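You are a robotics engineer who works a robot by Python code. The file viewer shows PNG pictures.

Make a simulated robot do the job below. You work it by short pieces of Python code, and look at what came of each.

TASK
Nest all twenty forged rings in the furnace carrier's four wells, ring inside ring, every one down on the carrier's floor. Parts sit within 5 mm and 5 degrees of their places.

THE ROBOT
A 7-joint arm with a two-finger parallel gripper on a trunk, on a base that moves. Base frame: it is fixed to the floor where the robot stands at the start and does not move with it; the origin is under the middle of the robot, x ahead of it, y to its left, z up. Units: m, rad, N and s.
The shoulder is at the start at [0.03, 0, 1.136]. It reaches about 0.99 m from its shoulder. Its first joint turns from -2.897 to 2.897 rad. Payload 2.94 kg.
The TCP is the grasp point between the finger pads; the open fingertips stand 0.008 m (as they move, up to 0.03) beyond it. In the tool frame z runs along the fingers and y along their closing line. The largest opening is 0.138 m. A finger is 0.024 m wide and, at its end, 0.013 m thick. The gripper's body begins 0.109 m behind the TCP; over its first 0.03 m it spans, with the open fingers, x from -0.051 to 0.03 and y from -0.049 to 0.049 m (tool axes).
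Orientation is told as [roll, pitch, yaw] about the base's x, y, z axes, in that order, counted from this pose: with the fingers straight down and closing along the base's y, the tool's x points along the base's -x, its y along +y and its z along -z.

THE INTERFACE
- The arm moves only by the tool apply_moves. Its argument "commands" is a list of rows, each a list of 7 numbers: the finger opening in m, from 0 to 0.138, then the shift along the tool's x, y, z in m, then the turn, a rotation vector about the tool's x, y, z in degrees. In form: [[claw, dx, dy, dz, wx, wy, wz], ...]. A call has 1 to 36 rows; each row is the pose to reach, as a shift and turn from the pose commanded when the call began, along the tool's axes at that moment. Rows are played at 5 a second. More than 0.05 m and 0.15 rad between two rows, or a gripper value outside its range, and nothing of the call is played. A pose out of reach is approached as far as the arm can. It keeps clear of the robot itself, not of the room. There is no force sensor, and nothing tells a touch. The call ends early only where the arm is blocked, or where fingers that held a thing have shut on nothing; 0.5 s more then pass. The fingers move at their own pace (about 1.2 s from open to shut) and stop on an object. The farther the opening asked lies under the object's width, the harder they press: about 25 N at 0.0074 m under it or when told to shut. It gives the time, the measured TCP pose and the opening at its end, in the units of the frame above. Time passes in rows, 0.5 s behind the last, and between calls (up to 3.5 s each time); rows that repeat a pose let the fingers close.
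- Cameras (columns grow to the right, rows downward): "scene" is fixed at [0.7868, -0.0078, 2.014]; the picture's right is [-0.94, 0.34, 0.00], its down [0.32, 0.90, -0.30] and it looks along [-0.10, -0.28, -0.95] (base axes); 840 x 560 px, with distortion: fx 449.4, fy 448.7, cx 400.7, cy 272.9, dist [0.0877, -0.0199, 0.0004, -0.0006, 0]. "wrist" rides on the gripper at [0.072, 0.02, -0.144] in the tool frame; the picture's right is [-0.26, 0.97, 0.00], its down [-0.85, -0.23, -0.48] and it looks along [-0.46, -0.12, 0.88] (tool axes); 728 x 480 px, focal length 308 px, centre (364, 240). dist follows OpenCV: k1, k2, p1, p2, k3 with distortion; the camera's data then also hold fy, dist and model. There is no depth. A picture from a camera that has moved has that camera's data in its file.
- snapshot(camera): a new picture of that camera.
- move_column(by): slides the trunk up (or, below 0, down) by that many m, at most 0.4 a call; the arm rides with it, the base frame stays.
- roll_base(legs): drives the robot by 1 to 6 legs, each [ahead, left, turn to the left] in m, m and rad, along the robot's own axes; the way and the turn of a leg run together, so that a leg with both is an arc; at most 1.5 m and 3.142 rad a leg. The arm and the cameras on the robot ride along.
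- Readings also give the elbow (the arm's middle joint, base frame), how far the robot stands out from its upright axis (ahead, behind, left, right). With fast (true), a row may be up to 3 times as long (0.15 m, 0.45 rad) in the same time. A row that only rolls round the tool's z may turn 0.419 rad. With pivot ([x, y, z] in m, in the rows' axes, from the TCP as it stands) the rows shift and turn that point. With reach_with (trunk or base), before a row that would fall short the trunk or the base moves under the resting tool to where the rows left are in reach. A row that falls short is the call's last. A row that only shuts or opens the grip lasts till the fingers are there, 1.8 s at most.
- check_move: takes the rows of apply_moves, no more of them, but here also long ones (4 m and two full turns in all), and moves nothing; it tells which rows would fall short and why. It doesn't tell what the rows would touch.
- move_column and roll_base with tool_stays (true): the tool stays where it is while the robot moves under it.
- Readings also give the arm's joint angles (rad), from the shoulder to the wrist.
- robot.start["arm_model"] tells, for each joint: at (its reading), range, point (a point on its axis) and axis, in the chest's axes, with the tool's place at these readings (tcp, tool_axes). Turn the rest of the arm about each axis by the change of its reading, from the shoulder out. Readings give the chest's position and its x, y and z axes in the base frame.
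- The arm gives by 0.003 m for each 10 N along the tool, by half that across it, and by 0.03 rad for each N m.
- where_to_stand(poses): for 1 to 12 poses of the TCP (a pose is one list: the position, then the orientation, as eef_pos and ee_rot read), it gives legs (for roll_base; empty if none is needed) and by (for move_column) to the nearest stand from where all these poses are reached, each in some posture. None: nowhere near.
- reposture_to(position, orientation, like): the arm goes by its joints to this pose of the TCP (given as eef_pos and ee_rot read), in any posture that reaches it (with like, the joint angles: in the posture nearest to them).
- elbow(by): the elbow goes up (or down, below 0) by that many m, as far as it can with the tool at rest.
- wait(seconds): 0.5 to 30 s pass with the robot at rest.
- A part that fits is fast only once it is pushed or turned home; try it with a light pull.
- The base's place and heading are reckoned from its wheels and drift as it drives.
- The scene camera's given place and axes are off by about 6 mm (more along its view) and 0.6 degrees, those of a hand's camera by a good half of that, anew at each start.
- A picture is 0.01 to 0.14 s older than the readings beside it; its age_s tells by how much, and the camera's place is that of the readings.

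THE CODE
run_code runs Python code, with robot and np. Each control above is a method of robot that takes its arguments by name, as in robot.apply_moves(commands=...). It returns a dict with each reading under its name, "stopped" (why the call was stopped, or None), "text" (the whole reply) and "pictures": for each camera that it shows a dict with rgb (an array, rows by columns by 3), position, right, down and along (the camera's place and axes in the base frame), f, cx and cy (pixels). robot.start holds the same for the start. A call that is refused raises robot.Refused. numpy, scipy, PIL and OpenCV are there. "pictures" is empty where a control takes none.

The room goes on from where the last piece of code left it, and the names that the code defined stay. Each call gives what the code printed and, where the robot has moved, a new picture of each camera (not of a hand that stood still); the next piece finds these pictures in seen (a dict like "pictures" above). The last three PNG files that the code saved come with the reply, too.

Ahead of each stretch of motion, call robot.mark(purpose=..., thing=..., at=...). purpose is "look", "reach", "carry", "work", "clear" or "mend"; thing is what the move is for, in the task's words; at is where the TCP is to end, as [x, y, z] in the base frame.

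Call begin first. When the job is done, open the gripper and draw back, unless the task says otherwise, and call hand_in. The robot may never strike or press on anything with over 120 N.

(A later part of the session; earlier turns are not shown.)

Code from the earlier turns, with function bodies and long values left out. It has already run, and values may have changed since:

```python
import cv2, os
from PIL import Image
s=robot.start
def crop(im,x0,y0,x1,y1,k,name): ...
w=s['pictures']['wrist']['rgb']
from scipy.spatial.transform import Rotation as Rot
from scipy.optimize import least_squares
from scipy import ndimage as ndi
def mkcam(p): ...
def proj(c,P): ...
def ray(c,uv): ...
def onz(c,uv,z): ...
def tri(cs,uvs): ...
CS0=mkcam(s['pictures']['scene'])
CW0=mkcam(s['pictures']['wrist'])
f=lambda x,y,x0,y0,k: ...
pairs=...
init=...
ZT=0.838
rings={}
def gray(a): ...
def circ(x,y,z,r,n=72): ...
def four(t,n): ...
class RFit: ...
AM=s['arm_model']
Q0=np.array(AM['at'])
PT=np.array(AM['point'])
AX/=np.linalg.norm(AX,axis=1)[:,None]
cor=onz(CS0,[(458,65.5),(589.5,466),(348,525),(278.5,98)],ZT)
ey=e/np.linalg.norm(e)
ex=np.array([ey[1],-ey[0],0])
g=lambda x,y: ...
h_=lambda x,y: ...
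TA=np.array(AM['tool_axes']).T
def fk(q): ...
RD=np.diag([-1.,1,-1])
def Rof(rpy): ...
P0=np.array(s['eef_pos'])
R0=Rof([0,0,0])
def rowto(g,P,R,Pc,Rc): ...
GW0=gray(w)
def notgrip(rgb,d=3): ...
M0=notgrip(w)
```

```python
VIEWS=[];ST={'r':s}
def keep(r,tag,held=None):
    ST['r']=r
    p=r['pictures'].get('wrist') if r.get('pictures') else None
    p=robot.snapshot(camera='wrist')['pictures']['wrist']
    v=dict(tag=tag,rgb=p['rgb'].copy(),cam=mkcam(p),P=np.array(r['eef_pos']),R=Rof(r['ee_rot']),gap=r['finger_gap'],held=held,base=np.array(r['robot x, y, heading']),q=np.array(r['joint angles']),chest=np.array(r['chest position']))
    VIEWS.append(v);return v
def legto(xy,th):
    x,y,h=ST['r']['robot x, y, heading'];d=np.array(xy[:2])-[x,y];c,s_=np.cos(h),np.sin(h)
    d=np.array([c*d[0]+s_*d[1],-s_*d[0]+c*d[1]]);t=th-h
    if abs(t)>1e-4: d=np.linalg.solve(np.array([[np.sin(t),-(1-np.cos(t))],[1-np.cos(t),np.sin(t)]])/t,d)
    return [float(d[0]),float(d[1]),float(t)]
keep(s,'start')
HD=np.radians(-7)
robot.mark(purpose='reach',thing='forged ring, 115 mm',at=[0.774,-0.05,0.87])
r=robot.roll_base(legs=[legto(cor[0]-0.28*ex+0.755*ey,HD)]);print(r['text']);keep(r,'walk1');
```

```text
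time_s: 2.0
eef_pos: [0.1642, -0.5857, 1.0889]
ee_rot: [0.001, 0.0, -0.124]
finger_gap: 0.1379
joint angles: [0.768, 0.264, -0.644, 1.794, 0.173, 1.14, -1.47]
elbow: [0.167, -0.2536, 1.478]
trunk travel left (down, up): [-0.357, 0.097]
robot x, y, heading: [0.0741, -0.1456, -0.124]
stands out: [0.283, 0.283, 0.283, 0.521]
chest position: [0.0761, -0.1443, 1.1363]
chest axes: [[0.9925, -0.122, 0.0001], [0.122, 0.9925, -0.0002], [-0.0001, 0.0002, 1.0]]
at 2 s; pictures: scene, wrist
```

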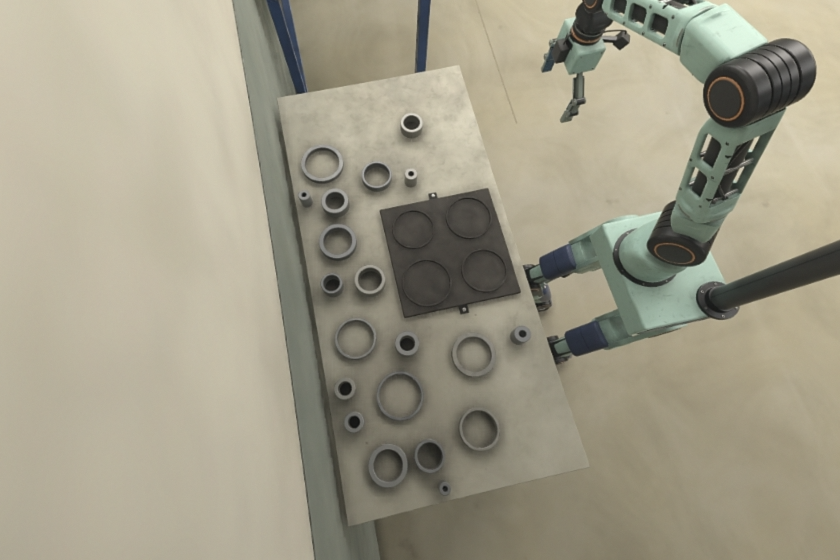

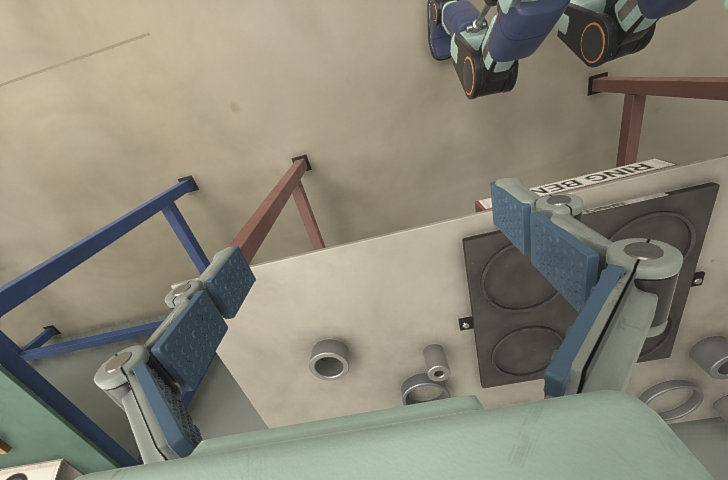

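```python
v=VIEWS[-1]
E=onz(v['cam'],[(260,263.5),(470,214),(720,157)],ZT);print([(e-np.r_[v['base'][:2],0])@ex for e in E])
r=robot.roll_base(legs=[[0.122,0,0]]);print(r['text']);keep(r,'walk2');
```

```text
[np.float64(0.27258359233266855), np.float64(0.274764666234467), np.float64(0.2796168638576943)]
time_s: 3.5
eef_pos: [0.2822, -0.6007, 1.0892]
ee_rot: [0.001, 0.0, -0.122]
finger_gap: 0.1379
joint angles: [0.768, 0.264, -0.646, 1.796, 0.173, 1.14, -1.468]
elbow: [0.2832, -0.268, 1.4778]
trunk travel left (down, up): [-0.357, 0.097]
robot x, y, heading: [0.1899, -0.1596, -0.121]
stands out: [0.283, 0.283, 0.283, 0.521]
chest position: [0.1927, -0.159, 1.1362]
chest axes: [[0.9927, -0.1205, -0.0002], [0.1205, 0.9927, 0.0], [0.0002, 0.0, 1.0]]
at 3 s; pictures: scene, wrist
```

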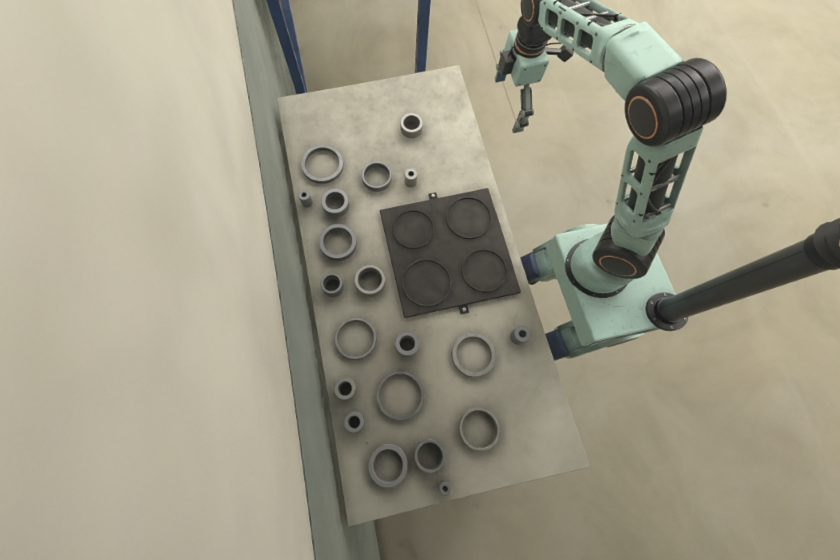

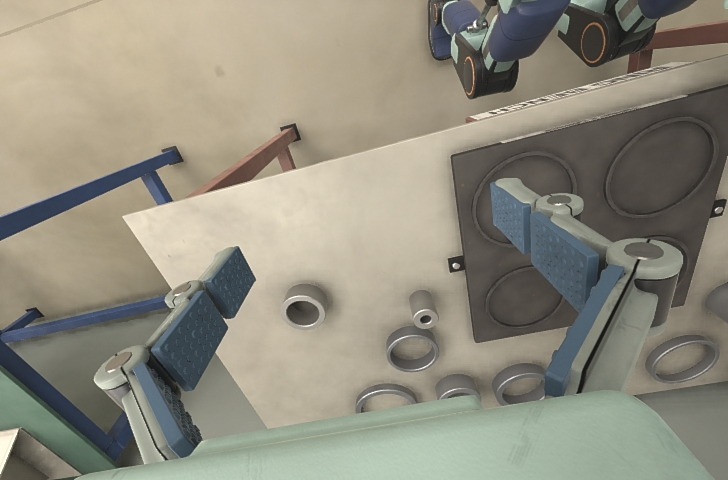

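```python
def sync():
    r=ST['r'];ST['P']=np.array(r['eef_pos']);ST['R']=Rof(r['ee_rot']);ST['yaw']=r['ee_rot'][2]
sync();ST['g']=0.138
def play(poses,tag,held=None,pic=True):
    rows=[rowto(g,P,R,ST['P'],ST['R']) for g,P,R in poses]
    r=robot.apply_moves(commands=rows)
    ST['g'],ST['P'],ST['R']=poses[-1][0],np.array(poses[-1][1],float),poses[-1][2]
    ST['yaw']=Rot.from_matrix(ST['R']@RD).as_euler('xyz')[2]
    v=keep(r,tag,held);v['Pc']=ST['P'].copy();v['Rc']=ST['R'].copy()
    print(tag,'t',r['time_s'],'n',len(rows),'stopped',r['stopped'],'pos',r['eef_pos'],'err mm',np.round((v['P']-ST['P'])*1000,1),'rot err mrad',np.round(Rot.from_matrix(v['R']@ST['R'].T).as_rotvec()*1000,1),'gap',r['finger_gap'],'q',r['joint angles'],'chest',r['chest position'])
    if r['stopped']: print(r['text'])
    return v
def curve(pts,rad):
    pts=[np.array(p,float) for p in pts];out=[pts[0]]
    for i in range(1,len(pts)-1):
        a,b,c=pts[i-1],pts[i],pts[i+1];ra,rc=rad[i-1]
        la,lc=np.linalg.norm(a-b),np.linalg.norm(c-b)
        A=b+(a-b)/la*min(ra,la*(1 if i==1 else .5));C=b+(c-b)/lc*min(rc,lc*(1 if i==len(pts)-2 else .5))
        out+=[(1-t)**2*A+2*t*(1-t)*b+t*t*C for t in np.linspace(0,1,20)]
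    out=np.array(out+[pts[-1]]);sl=np.r_[0,np.cumsum(np.linalg.norm(np.diff(out,axis=0),axis=1))]
    return out,sl
def profile(L,vmax,acc,nmin=1):
    n=nmin
    while True:
        k=np.arange(n);v=np.minimum(vmax,acc*(np.minimum(k,n-1-k)+.6))
        if v.sum()>=L: return np.cumsum(v)/v.sum()
        n+=1
def plan(pts,yaw=None,g=None,rad=None,vmax=.047,acc=.017,win=(0,1),gat=0.):
    yaw=ST['yaw'] if yaw is None else yaw;g=ST['g'] if g is None else g
    C,sl=curve([ST['P']]+list(pts),rad or [(.03,.03)]*len(pts));n=1
    while True:
        u=profile(sl[-1],vmax,acc,n);wv=np.clip((u-win[0])/(win[1]-win[0]),0,1);ys=ST['yaw']+(yaw-ST['yaw'])*wv
        if np.abs(np.diff(np.r_[ST['yaw'],ys])).max()<.14: break
        n=len(u)+1
    return [(g if a>=gat else ST['g'],np.array([np.interp(a*sl[-1],sl,C[:,k]) for k in range(3)]),Rof([0,0,y])) for a,y in zip(u,ys)]
A=ST['P'].copy();B=np.array([.774,-.052,.945])
robot.mark(purpose='reach',thing='forged ring, 115 mm',at=[0.774,-0.05,0.865])
play(plan([A+(B-A)*.30],yaw=-.06),'w1')
play(plan([A+(B-A)*.58],yaw=0),'w2')
play(plan([B],yaw=.06),'pre15')
Image.fromarray(VIEWS[-3]['rgb']).save('a.png');Image.fromarray(VIEWS[-2]['rgb']).save('b.png')
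crop(VIEWS[-1]['rgb'],0,0,728,480,2,'c.png')
```

```text
w1 t 5.5 n 8 stopped None pos [0.4312, -0.4365, 1.0456] err mm [ 1.5 -0.4 -0.3] rot err mrad [-0.1 -2.   3. ] gap 0.1379 q [0.379, 0.017, -0.428, 2.185, 0.012, 0.937, -0.876] chest [0.1931, -0.1591, 1.1362]
w2 t 7.6 n 8 stopped None pos [0.5651, -0.2806, 1.0068] err mm [-2.3  1.9  1.2] rot err mrad [-2.  4. -2.] gap 0.1379 q [0.072, 0.133, -0.148, 2.178, 0.023, 0.836, -0.353] chest [0.193, -0.159, 1.1362]
pre15 t 10.0 n 10 stopped None pos [0.7731, -0.0483, 0.9451] err mm [-0.9  3.7  0.1] rot err mrad [-1.  -0.1  5. ] gap 0.1379 q [-0.321, 0.693, 0.003, 1.496, -0.005, 0.953, 0.143] chest [0.193, -0.1591, 1.1362]
at 10 s; pictures: scene, wrist, a.png, b.png, c.png
```

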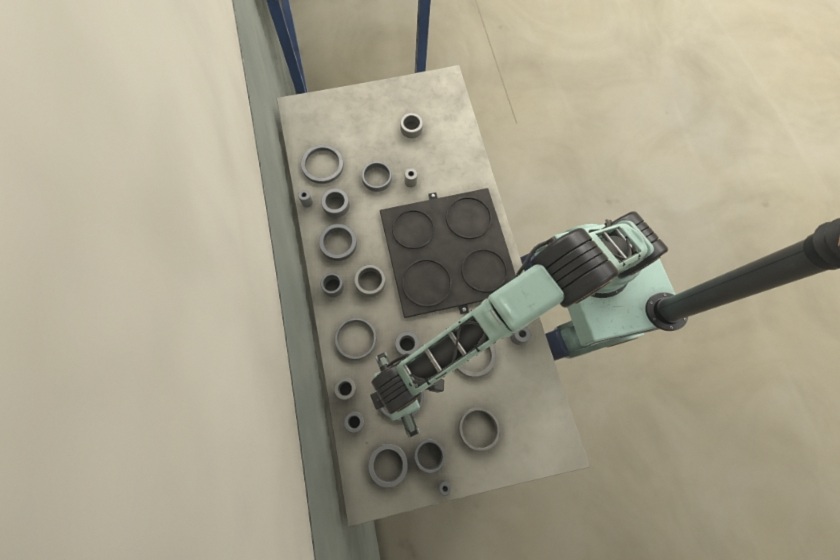

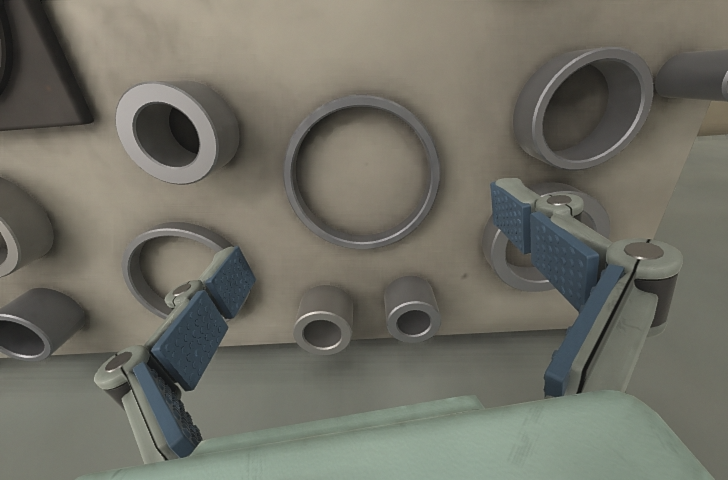

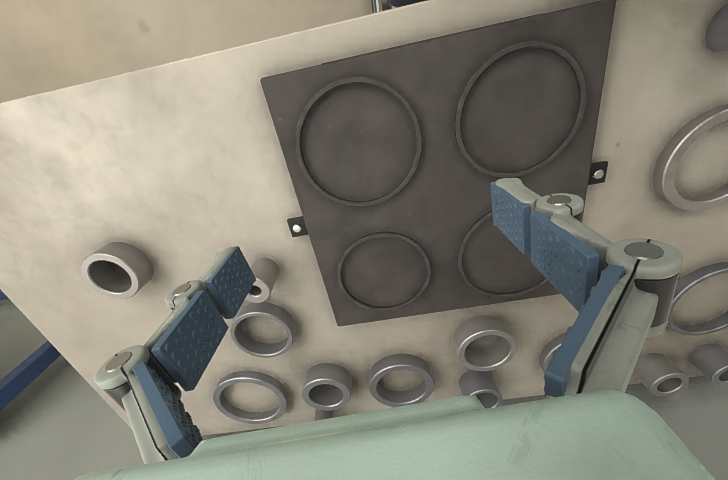

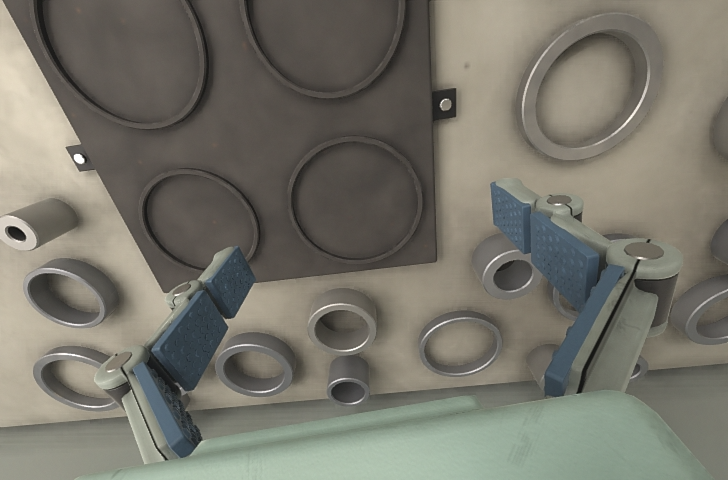

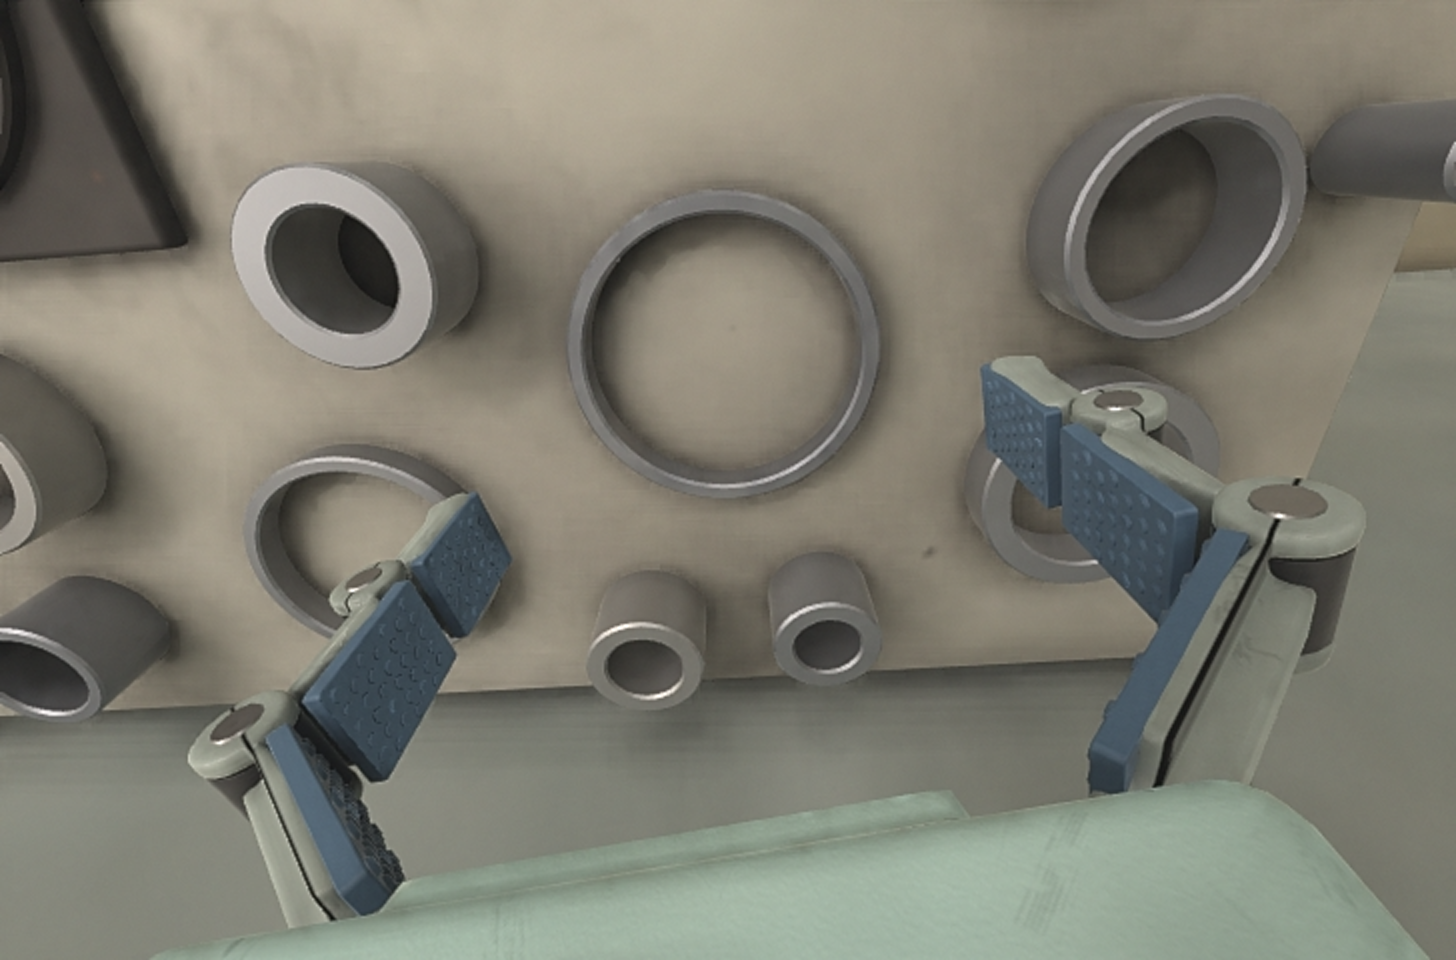

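```python
print({k:v for k,v in seen['wrist'].items() if k!='rgb'})
p=robot.snapshot(camera='wrist')['pictures']['wrist'];print({k:v for k,v in p.items() if k!='rgb'})
for v in VIEWS: print(v['tag'],v['cam']['p'],v['R'].T@(v['cam']['p']-v['P']),Rot.from_matrix(v['R'].T@v['cam']['R']).as_rotvec())
print(ST['r']['text'],ST['r']['pictures'].keys())
print(cv2.phaseCorrelate(gray(VIEWS[-1]['rgb'])[60:260,100:460],gray(p['rgb'])[60:260,100:460]))
crop(p['rgb'],100,60,460,270,4,'a.png');crop(VIEWS[-2]['rgb'],130,110,470,300,4,'b.png')
```

```text
{'position': array([ 0.6989, -0.0337,  1.0886]), 'right': array([ 0.2005,  0.9797, -0.0021]), 'down': array([ 0.8611, -0.1752,  0.4774]), 'along': array([ 0.4673, -0.0976, -0.8787]), 'f': 308.2, 'cx': 364.0, 'cy': 240.0, 'age_s': 0.085}
{'position': array([ 0.6989, -0.0337,  1.0886]), 'right': array([ 0.2005,  0.9797, -0.0021]), 'down': array([ 0.8611, -0.1752,  0.4774]), 'along': array([ 0.4673, -0.0976, -0.8787]), 'f': 308.2, 'cx': 364.0, 'cy': 240.0, 'age_s': 0.085}
start [ 0.0699 -0.4076  1.2345] [ 0.0715  0.0205 -0.1442] [-0.3483 -0.4526  1.7936]
walk1 [ 0.0945 -0.5582  1.232 ] [ 0.0726  0.0188 -0.1431] [-0.3473 -0.456   1.7913]
walk2 [ 0.2128 -0.5728  1.233 ] [ 0.0723  0.0194 -0.1438] [-0.3469 -0.454   1.7903]
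w1 [ 0.3567 -0.4122  1.1891] [ 0.0755  0.02   -0.1437] [-0.3454 -0.4567  1.7944]
w2 [ 0.4922 -0.2607  1.1507] [ 0.0735  0.0195 -0.1436] [-0.3491 -0.4553  1.7931]
pre15 [ 0.6989 -0.0337  1.0886] [ 0.0731  0.0192 -0.1435] [-0.3469 -0.4566  1.7946]
time_s: 10.0
eef_pos: [0.7731, -0.0483, 0.9451]
ee_rot: [-0.001, 0.0, 0.065]
finger_gap: 0.1379
joint angles: [-0.321, 0.693, 0.003, 1.496, -0.005, 0.953, 0.143]
elbow: [0.4732, -0.1106, 1.3909]
joints allow a turn about the tool's z of: [3.491, -3.84]
trunk travel left (down, up): [-0.357, 0.097]
robot x, y, heading: [0.1907, -0.1605, -0.121]
stands out: [0.615, 0.283, 0.283, 0.283]
chest position: [0.193, -0.1591, 1.1362]
chest axes: [[0.9927, -0.1205, 0.0], [0.1205, 0.9927, 0.0], [0.0, 0.0, 1.0]] dict_keys([])
((0.003745230442433467, -0.009084917553266791), 0.9866942014154975)
at 10 s; pictures: a.png, b.png
```

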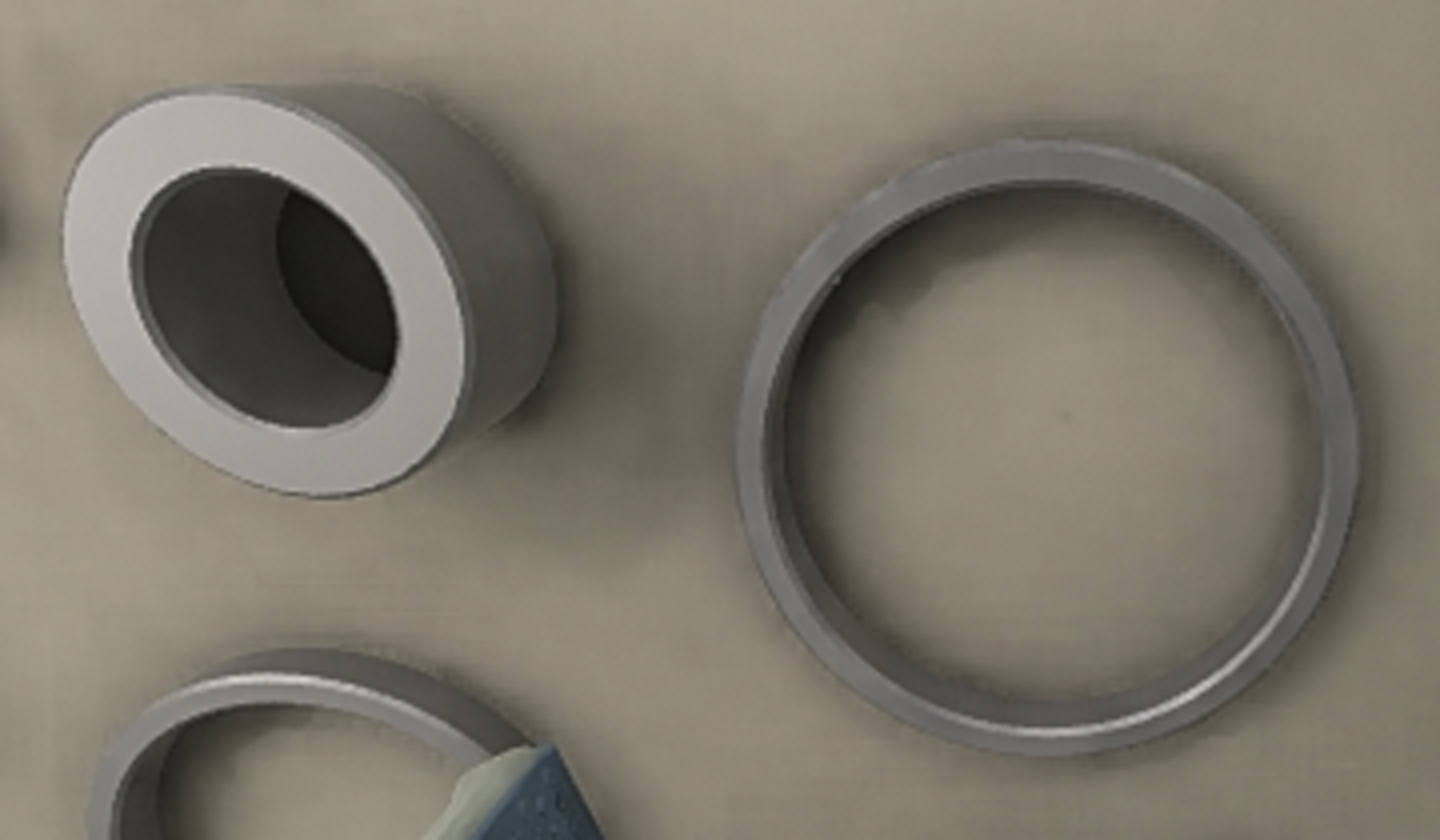

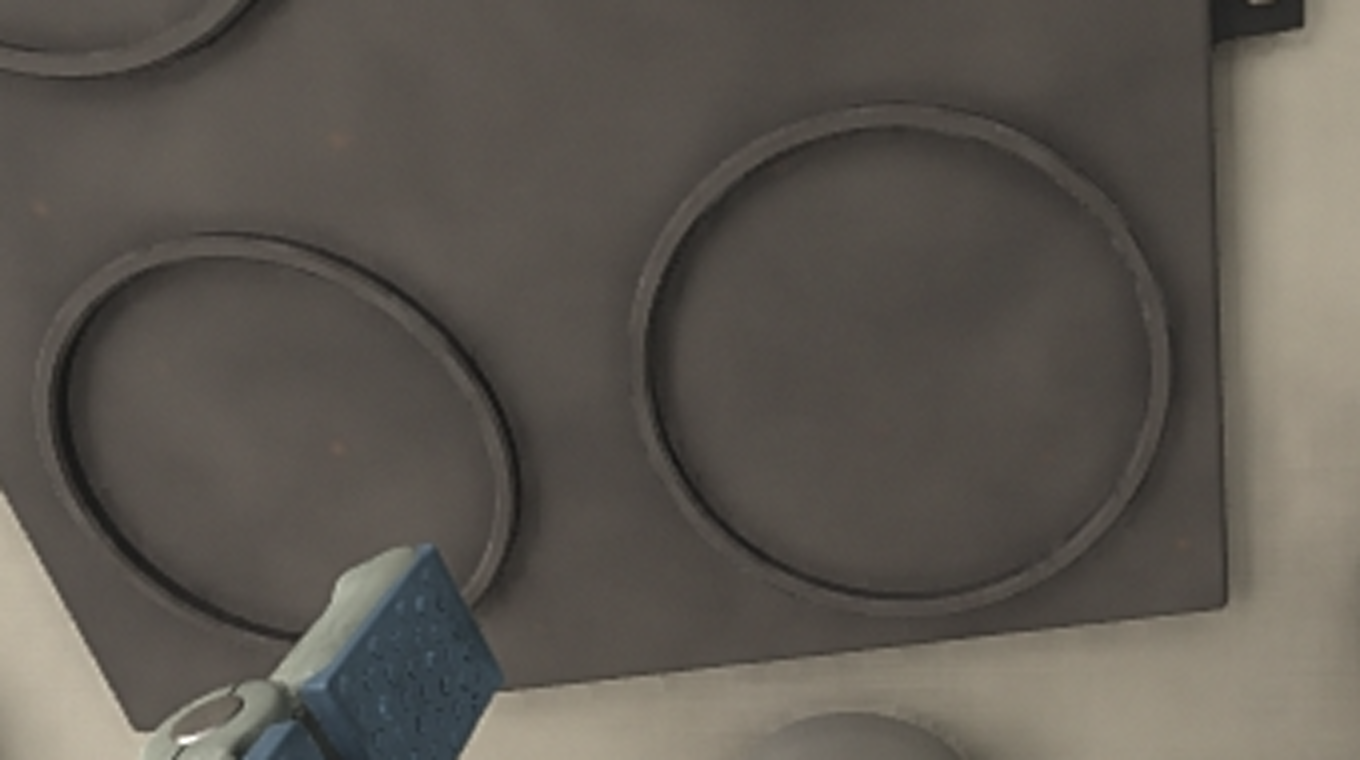

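```python
v=VIEWS[0]
crop(v['rgb'],195,235,275,330,12,'a.png');crop(v['rgb'],475,168,555,263,12,'b.png')
```

```text
at 10 s; pictures: a.png, b.png
```

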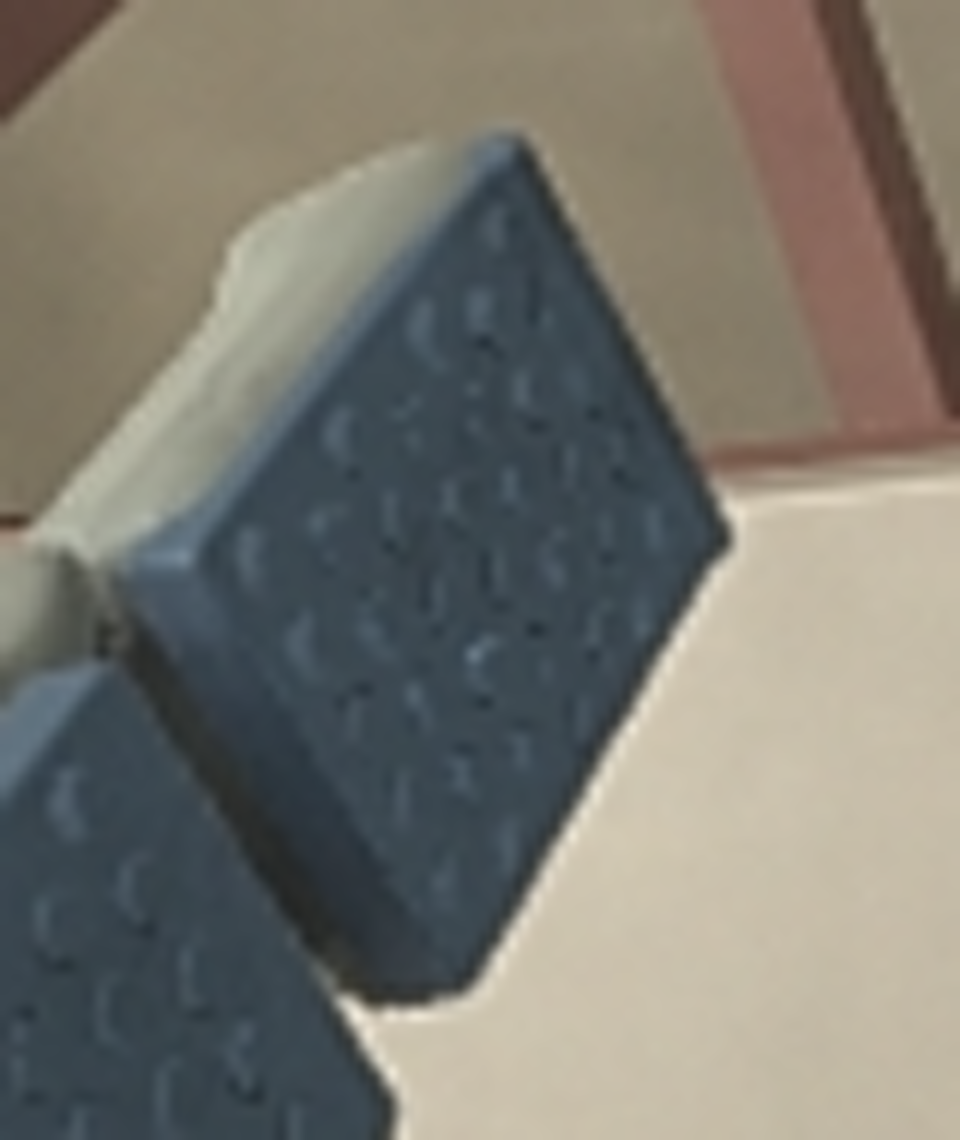

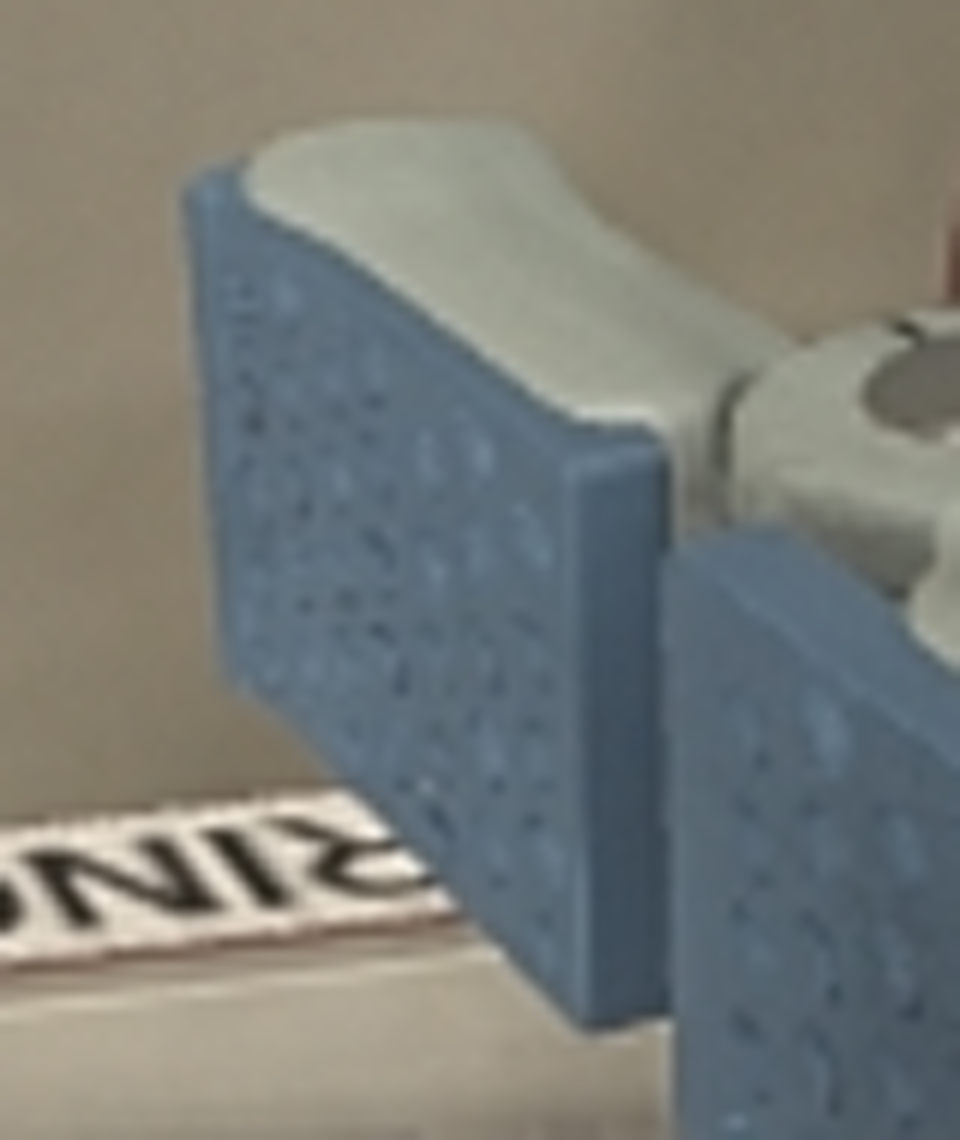

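```python
TC0=np.array([.072,.0197,-.1438]);RC0=Rot.from_rotvec([-.3474,-.4548,1.7925]).as_matrix()
def setpose(v):
    v['Rs']=v['cam']['R']@RC0.T;v['Ps']=v['cam']['p']-v['Rs']@TC0
for v in VIEWS:setpose(v)
PADUV=np.array([f(x,y,195,235,12) for x,y in [(522,135),(738,542),(192,567),(470,995)]]+[f(x,y,475,168,12) for x,y in [(180,185),(222,680),(572,468),(585,1038)]])
def toolcam(m): return dict(CW0,p=TC0+m[:3],R=Rot.from_rotvec(m[3:6]).as_matrix()@RC0)
def padres(m,wd,ln,gp=.1379,tip=.008,uv=PADUV):
    P=np.array([[sx*wd/2,sy*gp/2,z] for sy in(-1,1) for z in (tip,tip-ln) for sx in (1,-1)])
    return (proj(toolcam(m),P)-uv).ravel()
r=least_squares(lambda q:np.r_[padres(q[:6]/1000,q[6]/1000,q[7]/1000)/.4,q[:3]/3.5,q[3:6]/5],np.r_[np.zeros(6),24,26]);print(r.x,r.fun[:16]*.4)
MNT=r.x[:6]/1000
def vcam(v,m=None,d=None):
    m=MNT if m is None else m;d=v.get('d',np.zeros(6)) if d is None else d
    R=Rot.from_rotvec(d[3:]).as_matrix()@v['Rs'];P=v['Ps']+d[:3];t=toolcam(m)
    return dict(t,p=P+R@t['p'],R=R@t['R'])
CH={'A':[2,17,9,11,4],'B':[15,7,6,14,5],'C':[12,3,19,8,13],'D':[10,18,1,16,20]}
OD={2:120,15:115,12:110,10:105,7:100,17:95,18:90,3:85,9:80,6:75,19:70,1:65,11:60,8:55,14:50,16:45,13:40,4:35,5:30,20:25}
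IDS={2:98,17:83,9:63,11:38,4:16,15:103,7:78,6:53,14:33,5:13,12:88,3:73,19:58,8:43,13:18,10:93,18:68,1:48,16:28,20:12}
RANK={i:k for c in CH.values() for k,i in enumerate(c)}
# hand-picked top centres for a first triangulation
obs={1:{2:(303,311),3:(109,272)},4:{2:(426,319),4:(16,234)},3:{2:(413,353),3:(261,335),4:(64,297)},9:{3:(486,349),4:(341,330)},7:{3:(402,384),4:(253,370)},11:{4:(513,275),5:(167,133)},14:{3:(668,384),5:(323,333)},8:{4:(348,392),5:(15,338)},10:{4:(460,345),5:(177,277)},2:{3:(250,400),4:(78,382)},'bR':{3:(296.5,228.5),4:(80,158.5)},'bL':{3:(598.5,174),4:(445.5,104)},'wD':{3:(385,271),4:(198,226)}}
for k,o in obs.items():
    P,e=tri([vcam(VIEWS[j]) for j in o],list(o.values()));print(k,P,e,(P[:2]-rings[k][:2])*1000 if k in rings else '',RANK.get(k))
```

```text
[ 0.0668 -0.7038  1.6311 -9.045  16.643  -1.6151 23.0232 33.7745] [-0.1825  0.0388 -0.8287 -0.5718  0.6926 -0.6285  0.1415  1.2325  0.9001 -0.4697  0.7229 -1.2326 -0.9824  0.5704 -0.3457  0.6937]
1 [ 0.4542 -0.764   0.8808] [array([ 0.2, -1.1]), array([-0.5,  1.3])] [-31.3251  -3.7235] 2
4 [ 0.5284 -0.6034  0.8923] [array([-0.1,  0.7]), array([ 0.5, -1.1])] [-17.4685  -4.2674] 4
3 [ 0.6121 -0.6468  0.8672] [array([-0.6,  0.2]), array([1.3, 0.3]), array([-0.9, -0.6])] [-22.058   -7.4256] 1
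9 [ 0.738  -0.3556  0.8703] [array([-0. ,  1.6]), array([ 0.4, -1.9])] [-11.7688  -1.5573] 2
7 [ 0.7796 -0.4905  0.8643] [array([-0. ,  1.5]), array([ 0.4, -1.7])] [-18.0704  -2.5277] 1
11 [ 0.7031 -0.16    0.8852] [array([-0.1,  0.3]), array([ 0.2, -0.6])] [-12.6023   1.0716] 3
14 [ 0.8865 -0.1088  0.8801] [array([0.2, 1.5]), array([ 0.6, -2.3])] [-6.2791  0.4426] 3
8 [ 0.8352 -0.3758  0.8837] [array([-0.1,  1.1]), array([ 0.9, -1.5])] [-11.6598  -2.0192] 3
10 [ 0.8139 -0.222   0.8631] [array([-0.2,  1.7]), array([ 1. , -2.3])] [-20.831   -2.2073] 0
2 [ 0.7463 -0.7422  0.8563] [array([-0.2,  1. ]), array([ 0.6, -1.2])] [-21.2149  -7.0325] 0
bR [ 0.4839 -0.5412  0.8489] [array([-0.2,  0.6]), array([ 0.3, -0.8])]  None
bL [ 0.5281 -0.1953  0.8511] [array([-0.5,  0.6]), array([ 0.5, -0.8])]  None
wD [ 0.5719 -0.4566  0.8615] [array([-0.6,  2.8]), array([ 1.1, -3.4])]  None
at 10 s; pictures: none, as the robot has not moved
```

```python
keys=list(obs)
def res(q):
    m=q[:6]/1000;X=q[8:].reshape(-1,3)/1000;o=[padres(m,q[6]/1000,q[7]/1000)/1.0,q[:3]/3.5,q[3:6]/6]
    cs={j:vcam(VIEWS[j],m) for j in (2,3,4,5)}
    for k,P in zip(keys,X):
        for j,uv in obs[k].items(): o.append((proj(cs[j],P)[0]-uv)/1.0)
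    return np.concatenate(o)
X0=np.array([tri([vcam(VIEWS[j]) for j in obs[k]],list(obs[k].values()))[0] for k in keys])
r=least_squares(res,np.r_[np.zeros(6),23,33,X0.ravel()*1000]);print(r.x[:8],np.std(r.fun))
MNT=r.x[:6]/1000;X=dict(zip(keys,r.x[8:].reshape(-1,3)/1000))
SUV={i:f(x,y,*[(280,90),(310,290)][q],5) for i,(x,y,_,_,q) in enumerate(init,1)}
SUV.update(bR=pairs['boltR'][0],bL=pairs['boltL'][0],**{k:f(x,y,280,90,5) for k,(x,y) in dict(wB=(943,640),wD=(665,697),wC=(1020,903),wA=(735,965)).items()})
def scam(d): return dict(CS0,p=CS0['p']+d[:3],R=Rot.from_rotvec(d[3:]).as_matrix()@CS0['R'])
r=least_squares(lambda d:np.r_[np.concatenate([proj(scam(d/1000),X[k])[0]-SUV[k] for k in keys])/.5,d[:3]/9,d[3:]/12],np.zeros(6));print(r.x,np.std(r.fun));CS=scam(r.x/1000)
for k in keys: print(k,X[k],RANK.get(k))
```

```text
[ 1.5531  0.3616  2.9467 -4.1214  4.3502  1.8175 23.1262 33.4044] 0.7871764135533923
[ -2.4599   7.5995   5.1589  -6.488    4.0052 -15.5385] 1.985503115909798
1 [ 0.456  -0.766   0.8818] 2
4 [ 0.5298 -0.6047  0.8937] 4
3 [ 0.6146 -0.6493  0.8687] 1
9 [ 0.7412 -0.3575  0.8721] 2
7 [ 0.7819 -0.4927  0.8678] 1
11 [ 0.7042 -0.1601  0.8852] 3
14 [ 0.8893 -0.1104  0.8819] 3
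8 [ 0.8358 -0.3769  0.8863] 3
10 [ 0.8156 -0.2232  0.8649] 0
2 [ 0.7469 -0.7436  0.8615] 0
bR [ 0.4857 -0.5422  0.8491] None
bL [ 0.5308 -0.1965  0.8512] None
wD [ 0.5743 -0.4582  0.8625] None
at 10 s; pictures: none, as the robot has not moved
```

```python
ZT=.840;ZF=.853
OBJ={}
for i in rings:
    h=.022+.0075*RANK[i];P=onz(CS,SUV[i],ZT+h)[0]
    OBJ[i]=np.array([P[0],P[1],OD[i]/2000,IDS[i]/2000,h,ZT])
for k,c in CH.items():
    P=onz(CS,SUV['w'+k],ZF+.005)[0];ri=OD[c[0]]/2000+.0015
    OBJ['w'+k]=np.array([P[0],P[1],ri+.0045,ri,.005,ZF])
def gripmask(rgb):
    a=cv2.GaussianBlur(np.asarray(rgb,np.float32),(0,0),1.0);R_,G_,B_=a[...,0],a[...,1],a[...,2]
    blue=(B_-R_)>0.16*(G_+20);m=blue|(((G_-R_)>-0.005*G_)&((G_-B_)>0.05*(G_+20)))
    m=ndi.binary_opening(m,iterations=1);m=ndi.binary_closing(np.pad(m,8,mode='edge'),iterations=5)[8:-8,8:-8]
    l,n=ndi.label(m);sz=ndi.sum(m,l,range(1,n+1));m=np.isin(l,1+np.where(sz>500)[0])
    return ndi.binary_dilation(ndi.binary_fill_holes(ndi.binary_dilation(m,iterations=3)),iterations=2)
def prep(v):
    if 'G' not in v:
        setpose(v);v['M']=gripmask(v['rgb']);a=v['rgb'].astype(np.float32)
        L=np.log(gray(a)+15);v['G']=cv2.GaussianBlur(L,(0,0),.5);v['C']=cv2.GaussianBlur(np.log(a[...,0]+15)-np.log(a[...,2]+15),(0,0),.7)
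CF=.0009
def epts(o,cp,kind,th,c):
    # kind 0 top outer,1 top inner,2 bottom outer,3 bottom inner,4/5 side lines (th = height fraction)
    x,y,ro,ri,h,zb=o
    if kind>=4:
        d=cp[:2]-[x,y];D=np.linalg.norm(d);a=np.arctan2(d[1],d[0])+(1 if kind==4 else -1)*np.arccos(min(ro/D,1))
        return np.c_[np.full(len(th),x+ro*np.cos(a)),np.full(len(th),y+ro*np.sin(a)),zb+h*th],np.full(len(th),1. if D>ro*1.3 else 0.)
    n=np.c_[np.cos(th),np.sin(th)];r0=[ro,ri,ro,ri][kind];sg=[1,-1,1,-1][kind];z0=zb+(h if kind<2 else 0)
    t=sg*((cp[:2]-[x,y])@n.T-r0)/(cp[2]-z0)   # >0: the wall faces the camera
    if kind<2:
        k=np.where(t>0,.5,np.where(t>-1,0,1.));wt=np.where(t>0,.4,1.)
        wt=np.where((t>0)&(t*h<.002),.15,wt)
        r=r0-sg*c*k;z=z0-c*(1-k)
        if c==0: wt=np.where(t>0,np.where(t*h<.0015,.4,1.),1.)
    else:
        k=np.where(t>1,1.,0);r=r0-sg*c*k;z=z0+c*(1-k);wt=np.where(t*h>(.003 if c else .0018),.7,0.)
    return np.c_[x+r*n[:,0],y+r*n[:,1],z],wt
def hidden(P,cp,o,mg=.002):
    x,y,ro,ri,h,zb=o;D=(P-cp);D=D[:,:2]/D[:,2:]
    zl=np.maximum(P[:,2],zb)
    T=cp[:2]-[x,y]+D*(zb+h-cp[2]);B=cp[:2]-[x,y]+D*(zl-cp[2])[:,None];E=B-T
    tm=np.clip(-(T*E).sum(1)/((E*E).sum(1)+1e-12),0,1);rm=np.linalg.norm(T+E*tm[:,None],axis=1);rx=np.maximum(np.linalg.norm(T,axis=1),np.linalg.norm(B,axis=1))
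    return (P[:,2]<zb+h-.0005)&(rm<ro+mg)&(rx>ri-mg)
def cf(k): return 0 if isinstance(k,str) else CF
def samples(v,c,O,k):
    o=O[k];cp=c['p'];out=[]
    ctr=np.array([o[0],o[1],o[5]+o[4]]);dep=(ctr-cp)@c['R'][:,2]
    if dep<.05: return out
    u=proj(c,ctr)[0];rp=o[2]*c['fx']/dep
    if u[0]<-2*rp or u[0]>728+2*rp or u[1]<-2*rp or u[1]>480+2*rp: return out
    for kind in range(6):
        if kind<4: th=np.linspace(0,2*np.pi,int(np.clip(rp*2.2*(1 if kind%2==0 else o[3]/o[2]),16,150)),endpoint=False)
        else:
            L=np.linalg.norm(np.diff(proj(c,epts(o,cp,kind,np.array([0.,1]),0)[0]),axis=0))
            if L<9: continue
            th=np.linspace(.15,.85,int(L/4))
        P,wt=epts(o,cp,kind,th,cf(k));uv=proj(c,P)
        tg=proj(c,epts(o,cp,kind,th+1e-4,0)[0])-proj(c,epts(o,cp,kind,th,0)[0]);nr=np.c_[tg[:,1],-tg[:,0]];nr/=np.linalg.norm(nr,axis=1)[:,None]+1e-15
        ok=(wt>0)&(uv[:,0]>5)&(uv[:,0]<722)&(uv[:,1]>5)&(uv[:,1]<474)
        ok[ok]&=~v['M'][uv[ok,1].round().astype(int),uv[ok,0].round().astype(int)]
        if kind==3:
            D=P-cp;T=cp[:2]-o[:2]+D[:,:2]/D[:,2:]*(o[5]+o[4]-cp[2]);ok&=np.linalg.norm(T,axis=1)<o[3]-.0017
        for k2,o2 in O.items():
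            if k2!=k and np.linalg.norm(o2[:2]-o[:2])<.3 and ok.any(): ok&=~hidden(P,cp,o2,.0012)
        if ok.any(): out.append((kind,th[ok],uv[ok],nr[ok],wt[ok]))
    return out
def gradprof(v,uv,nr,rng):
    s_=np.arange(-rng-.5,rng+.51,.25);Q=uv[:,None]+nr[:,None]*s_[None,:,None]
    g=[ndi.map_coordinates(v[n],[Q[...,1],Q[...,0]],order=1,mode='nearest') for n in 'GC']
    return s_[2:-2],np.sqrt((g[0][:,4:]-g[0][:,:-4])**2+2*(g[1][:,4:]-g[1][:,:-4])**2)
def measure(v,c,O,k,rng,shift=None):
    out=[]
    for kind,th,uv,nr,wt in samples(v,c,O,k):
        if shift is not None: uv=uv+shift
        s_,g=gradprof(v,uv,nr,rng+.5)
        pk=np.zeros_like(g,bool);pk[:,1:-1]=(g[:,1:-1]>=g[:,:-2])&(g[:,1:-1]>g[:,2:])
        sc=np.sqrt(g)*pk*np.exp(-.5*(s_/(rng*.7))**2);j=np.clip(sc.argmax(1),1,len(s_)-2);I=np.arange(len(j))
        a,b,c_=g[I,j-1],g[I,j],g[I,j+1];off=s_[j]+.25*np.clip(.5*(a-c_)/(a-2*b+c_-1e-9),-1,1)
        ok=(b>.02)&(sc.max(1)>0)
        if ok.any(): out.append((k,kind,th[ok],(uv+nr*off[:,None])[ok],nr[ok],(wt*np.clip(b/.07,0,1)**.5)[ok]))
    return out
def bestshift(v,c,O,k,R_=10):
    S=samples(v,c,O,k)
    if not S: return None,0
    uv=np.concatenate([a[2] for a in S]);nr=np.concatenate([a[3] for a in S])
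    if 'gx' not in v:
        Gs=cv2.GaussianBlur(v['G'],(0,0),.8);v['gy'],v['gx']=np.gradient(Gs)
    sh=np.array([(a,b) for a in np.arange(-R_,R_+.1,1) for b in np.arange(-R_,R_+.1,1)]);Q=uv[None]+sh[:,None]
    gx,gy=[ndi.map_coordinates(v[n],[Q[...,1],Q[...,0]],order=1,mode='nearest') for n in('gx','gy')]
    sc=(np.minimum(np.abs(gx*nr[:,0]+gy*nr[:,1]),.08)-np.minimum(np.abs(gx*nr[:,1]-gy*nr[:,0]),.08)).mean(1)
    return sh[sc.argmax()],len(uv)
def eres(c,O,M):
    return np.concatenate([((proj(c,epts(O[k],c['p'],kind,th,cf(k))[0])-uv)*nr).sum(1)*wt for k,kind,th,uv,nr,wt in M]) if M else np.zeros(0)
def draw(v,O,name,box=(0,0,728,480),k=2,c=None,only=None):
    c=c or vcam(v);x0,y0,x1,y1=box
    im=cv2.resize(np.ascontiguousarray(v['rgb'][y0:y1,x0:x1]),None,fx=k,fy=k,interpolation=cv2.INTER_CUBIC)
    for kk in (only or O):
        for kind,th,uv,nr,wt in samples(v,c,O,kk):
            for u in uv: cv2.circle(im,tuple(np.round(((u-[x0,y0]+.5)*k-.5)*8).astype(int)),6,[(255,0,0),(0,255,0),(255,255,0),(0,255,255),(255,0,255),(255,0,255)][kind],-1,cv2.LINE_AA,3)
    Image.fromarray(im).save(name)
for j in (2,3,4,5):
    v=VIEWS[j];prep(v);print(j,{k:(tuple(b[0].astype(int).tolist()),b[1]) for k in OBJ for b in [bestshift(v,vcam(v),OBJ,k,12)] if b[1]>30})
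draw(VIEWS[3],OBJ,'a.png');draw(VIEWS[5],OBJ,'b.png')
```

```text
2 {1: ((0, 3), 121), 2: ((0, 3), 82), 3: ((-1, 2), 146), 4: ((1, 4), 64), 6: ((2, 4), 39), 7: ((1, 4), 90), 10: ((-1, 0), 183), 'wA': ((-1, 6), 59), 'wB': ((2, 4), 176), 'wC': ((0, 4), 289), 'wD': ((1, 4), 165)}
3 {1: ((-1, 2), 145), 2: ((-2, 0), 209), 3: ((-3, 0), 171), 4: ((-1, 2), 48), 6: ((-1, 0), 125), 7: ((-1, 2), 147), 8: ((1, 2), 37), 9: ((-2, 0), 162), 12: ((-4, -2), 163), 14: ((0, -1), 53), 15: ((-3, -2), 124), 16: ((2, 2), 31), 'wA': ((2, 3), 160), 'wB': ((-2, 1), 273), 'wC': ((2, 0), 297), 'wD': ((0, 3), 250)}
4 {2: ((0, 1), 184), 3: ((0, 2), 223), 4: ((2, 4), 86), 7: ((0, 1), 214), 8: ((1, 1), 89), 9: ((0, 0), 193), 10: ((-1, -1), 245), 11: ((-1, 0), 111), 12: ((-3, 0), 370), 15: ((-1, -1), 72), 18: ((2, 0), 111), 'wA': ((1, 4), 330), 'wB': ((1, 4), 245), 'wC': ((-1, 1), 152), 'wD': ((-2, 3), 264)}
5 {8: ((2, 2), 112), 9: ((1, 3), 77), 10: ((-2, -2), 184), 11: ((-1, 1), 245), 14: ((2, 1), 123), 15: ((0, -1), 388), 16: ((2, 0), 115), 18: ((3, -1), 141), 19: ((4, -2), 322), 20: ((4, -2), 56), 'wA': ((-6, 5), 37)}
at 10 s; pictures: a.png, b.png
```

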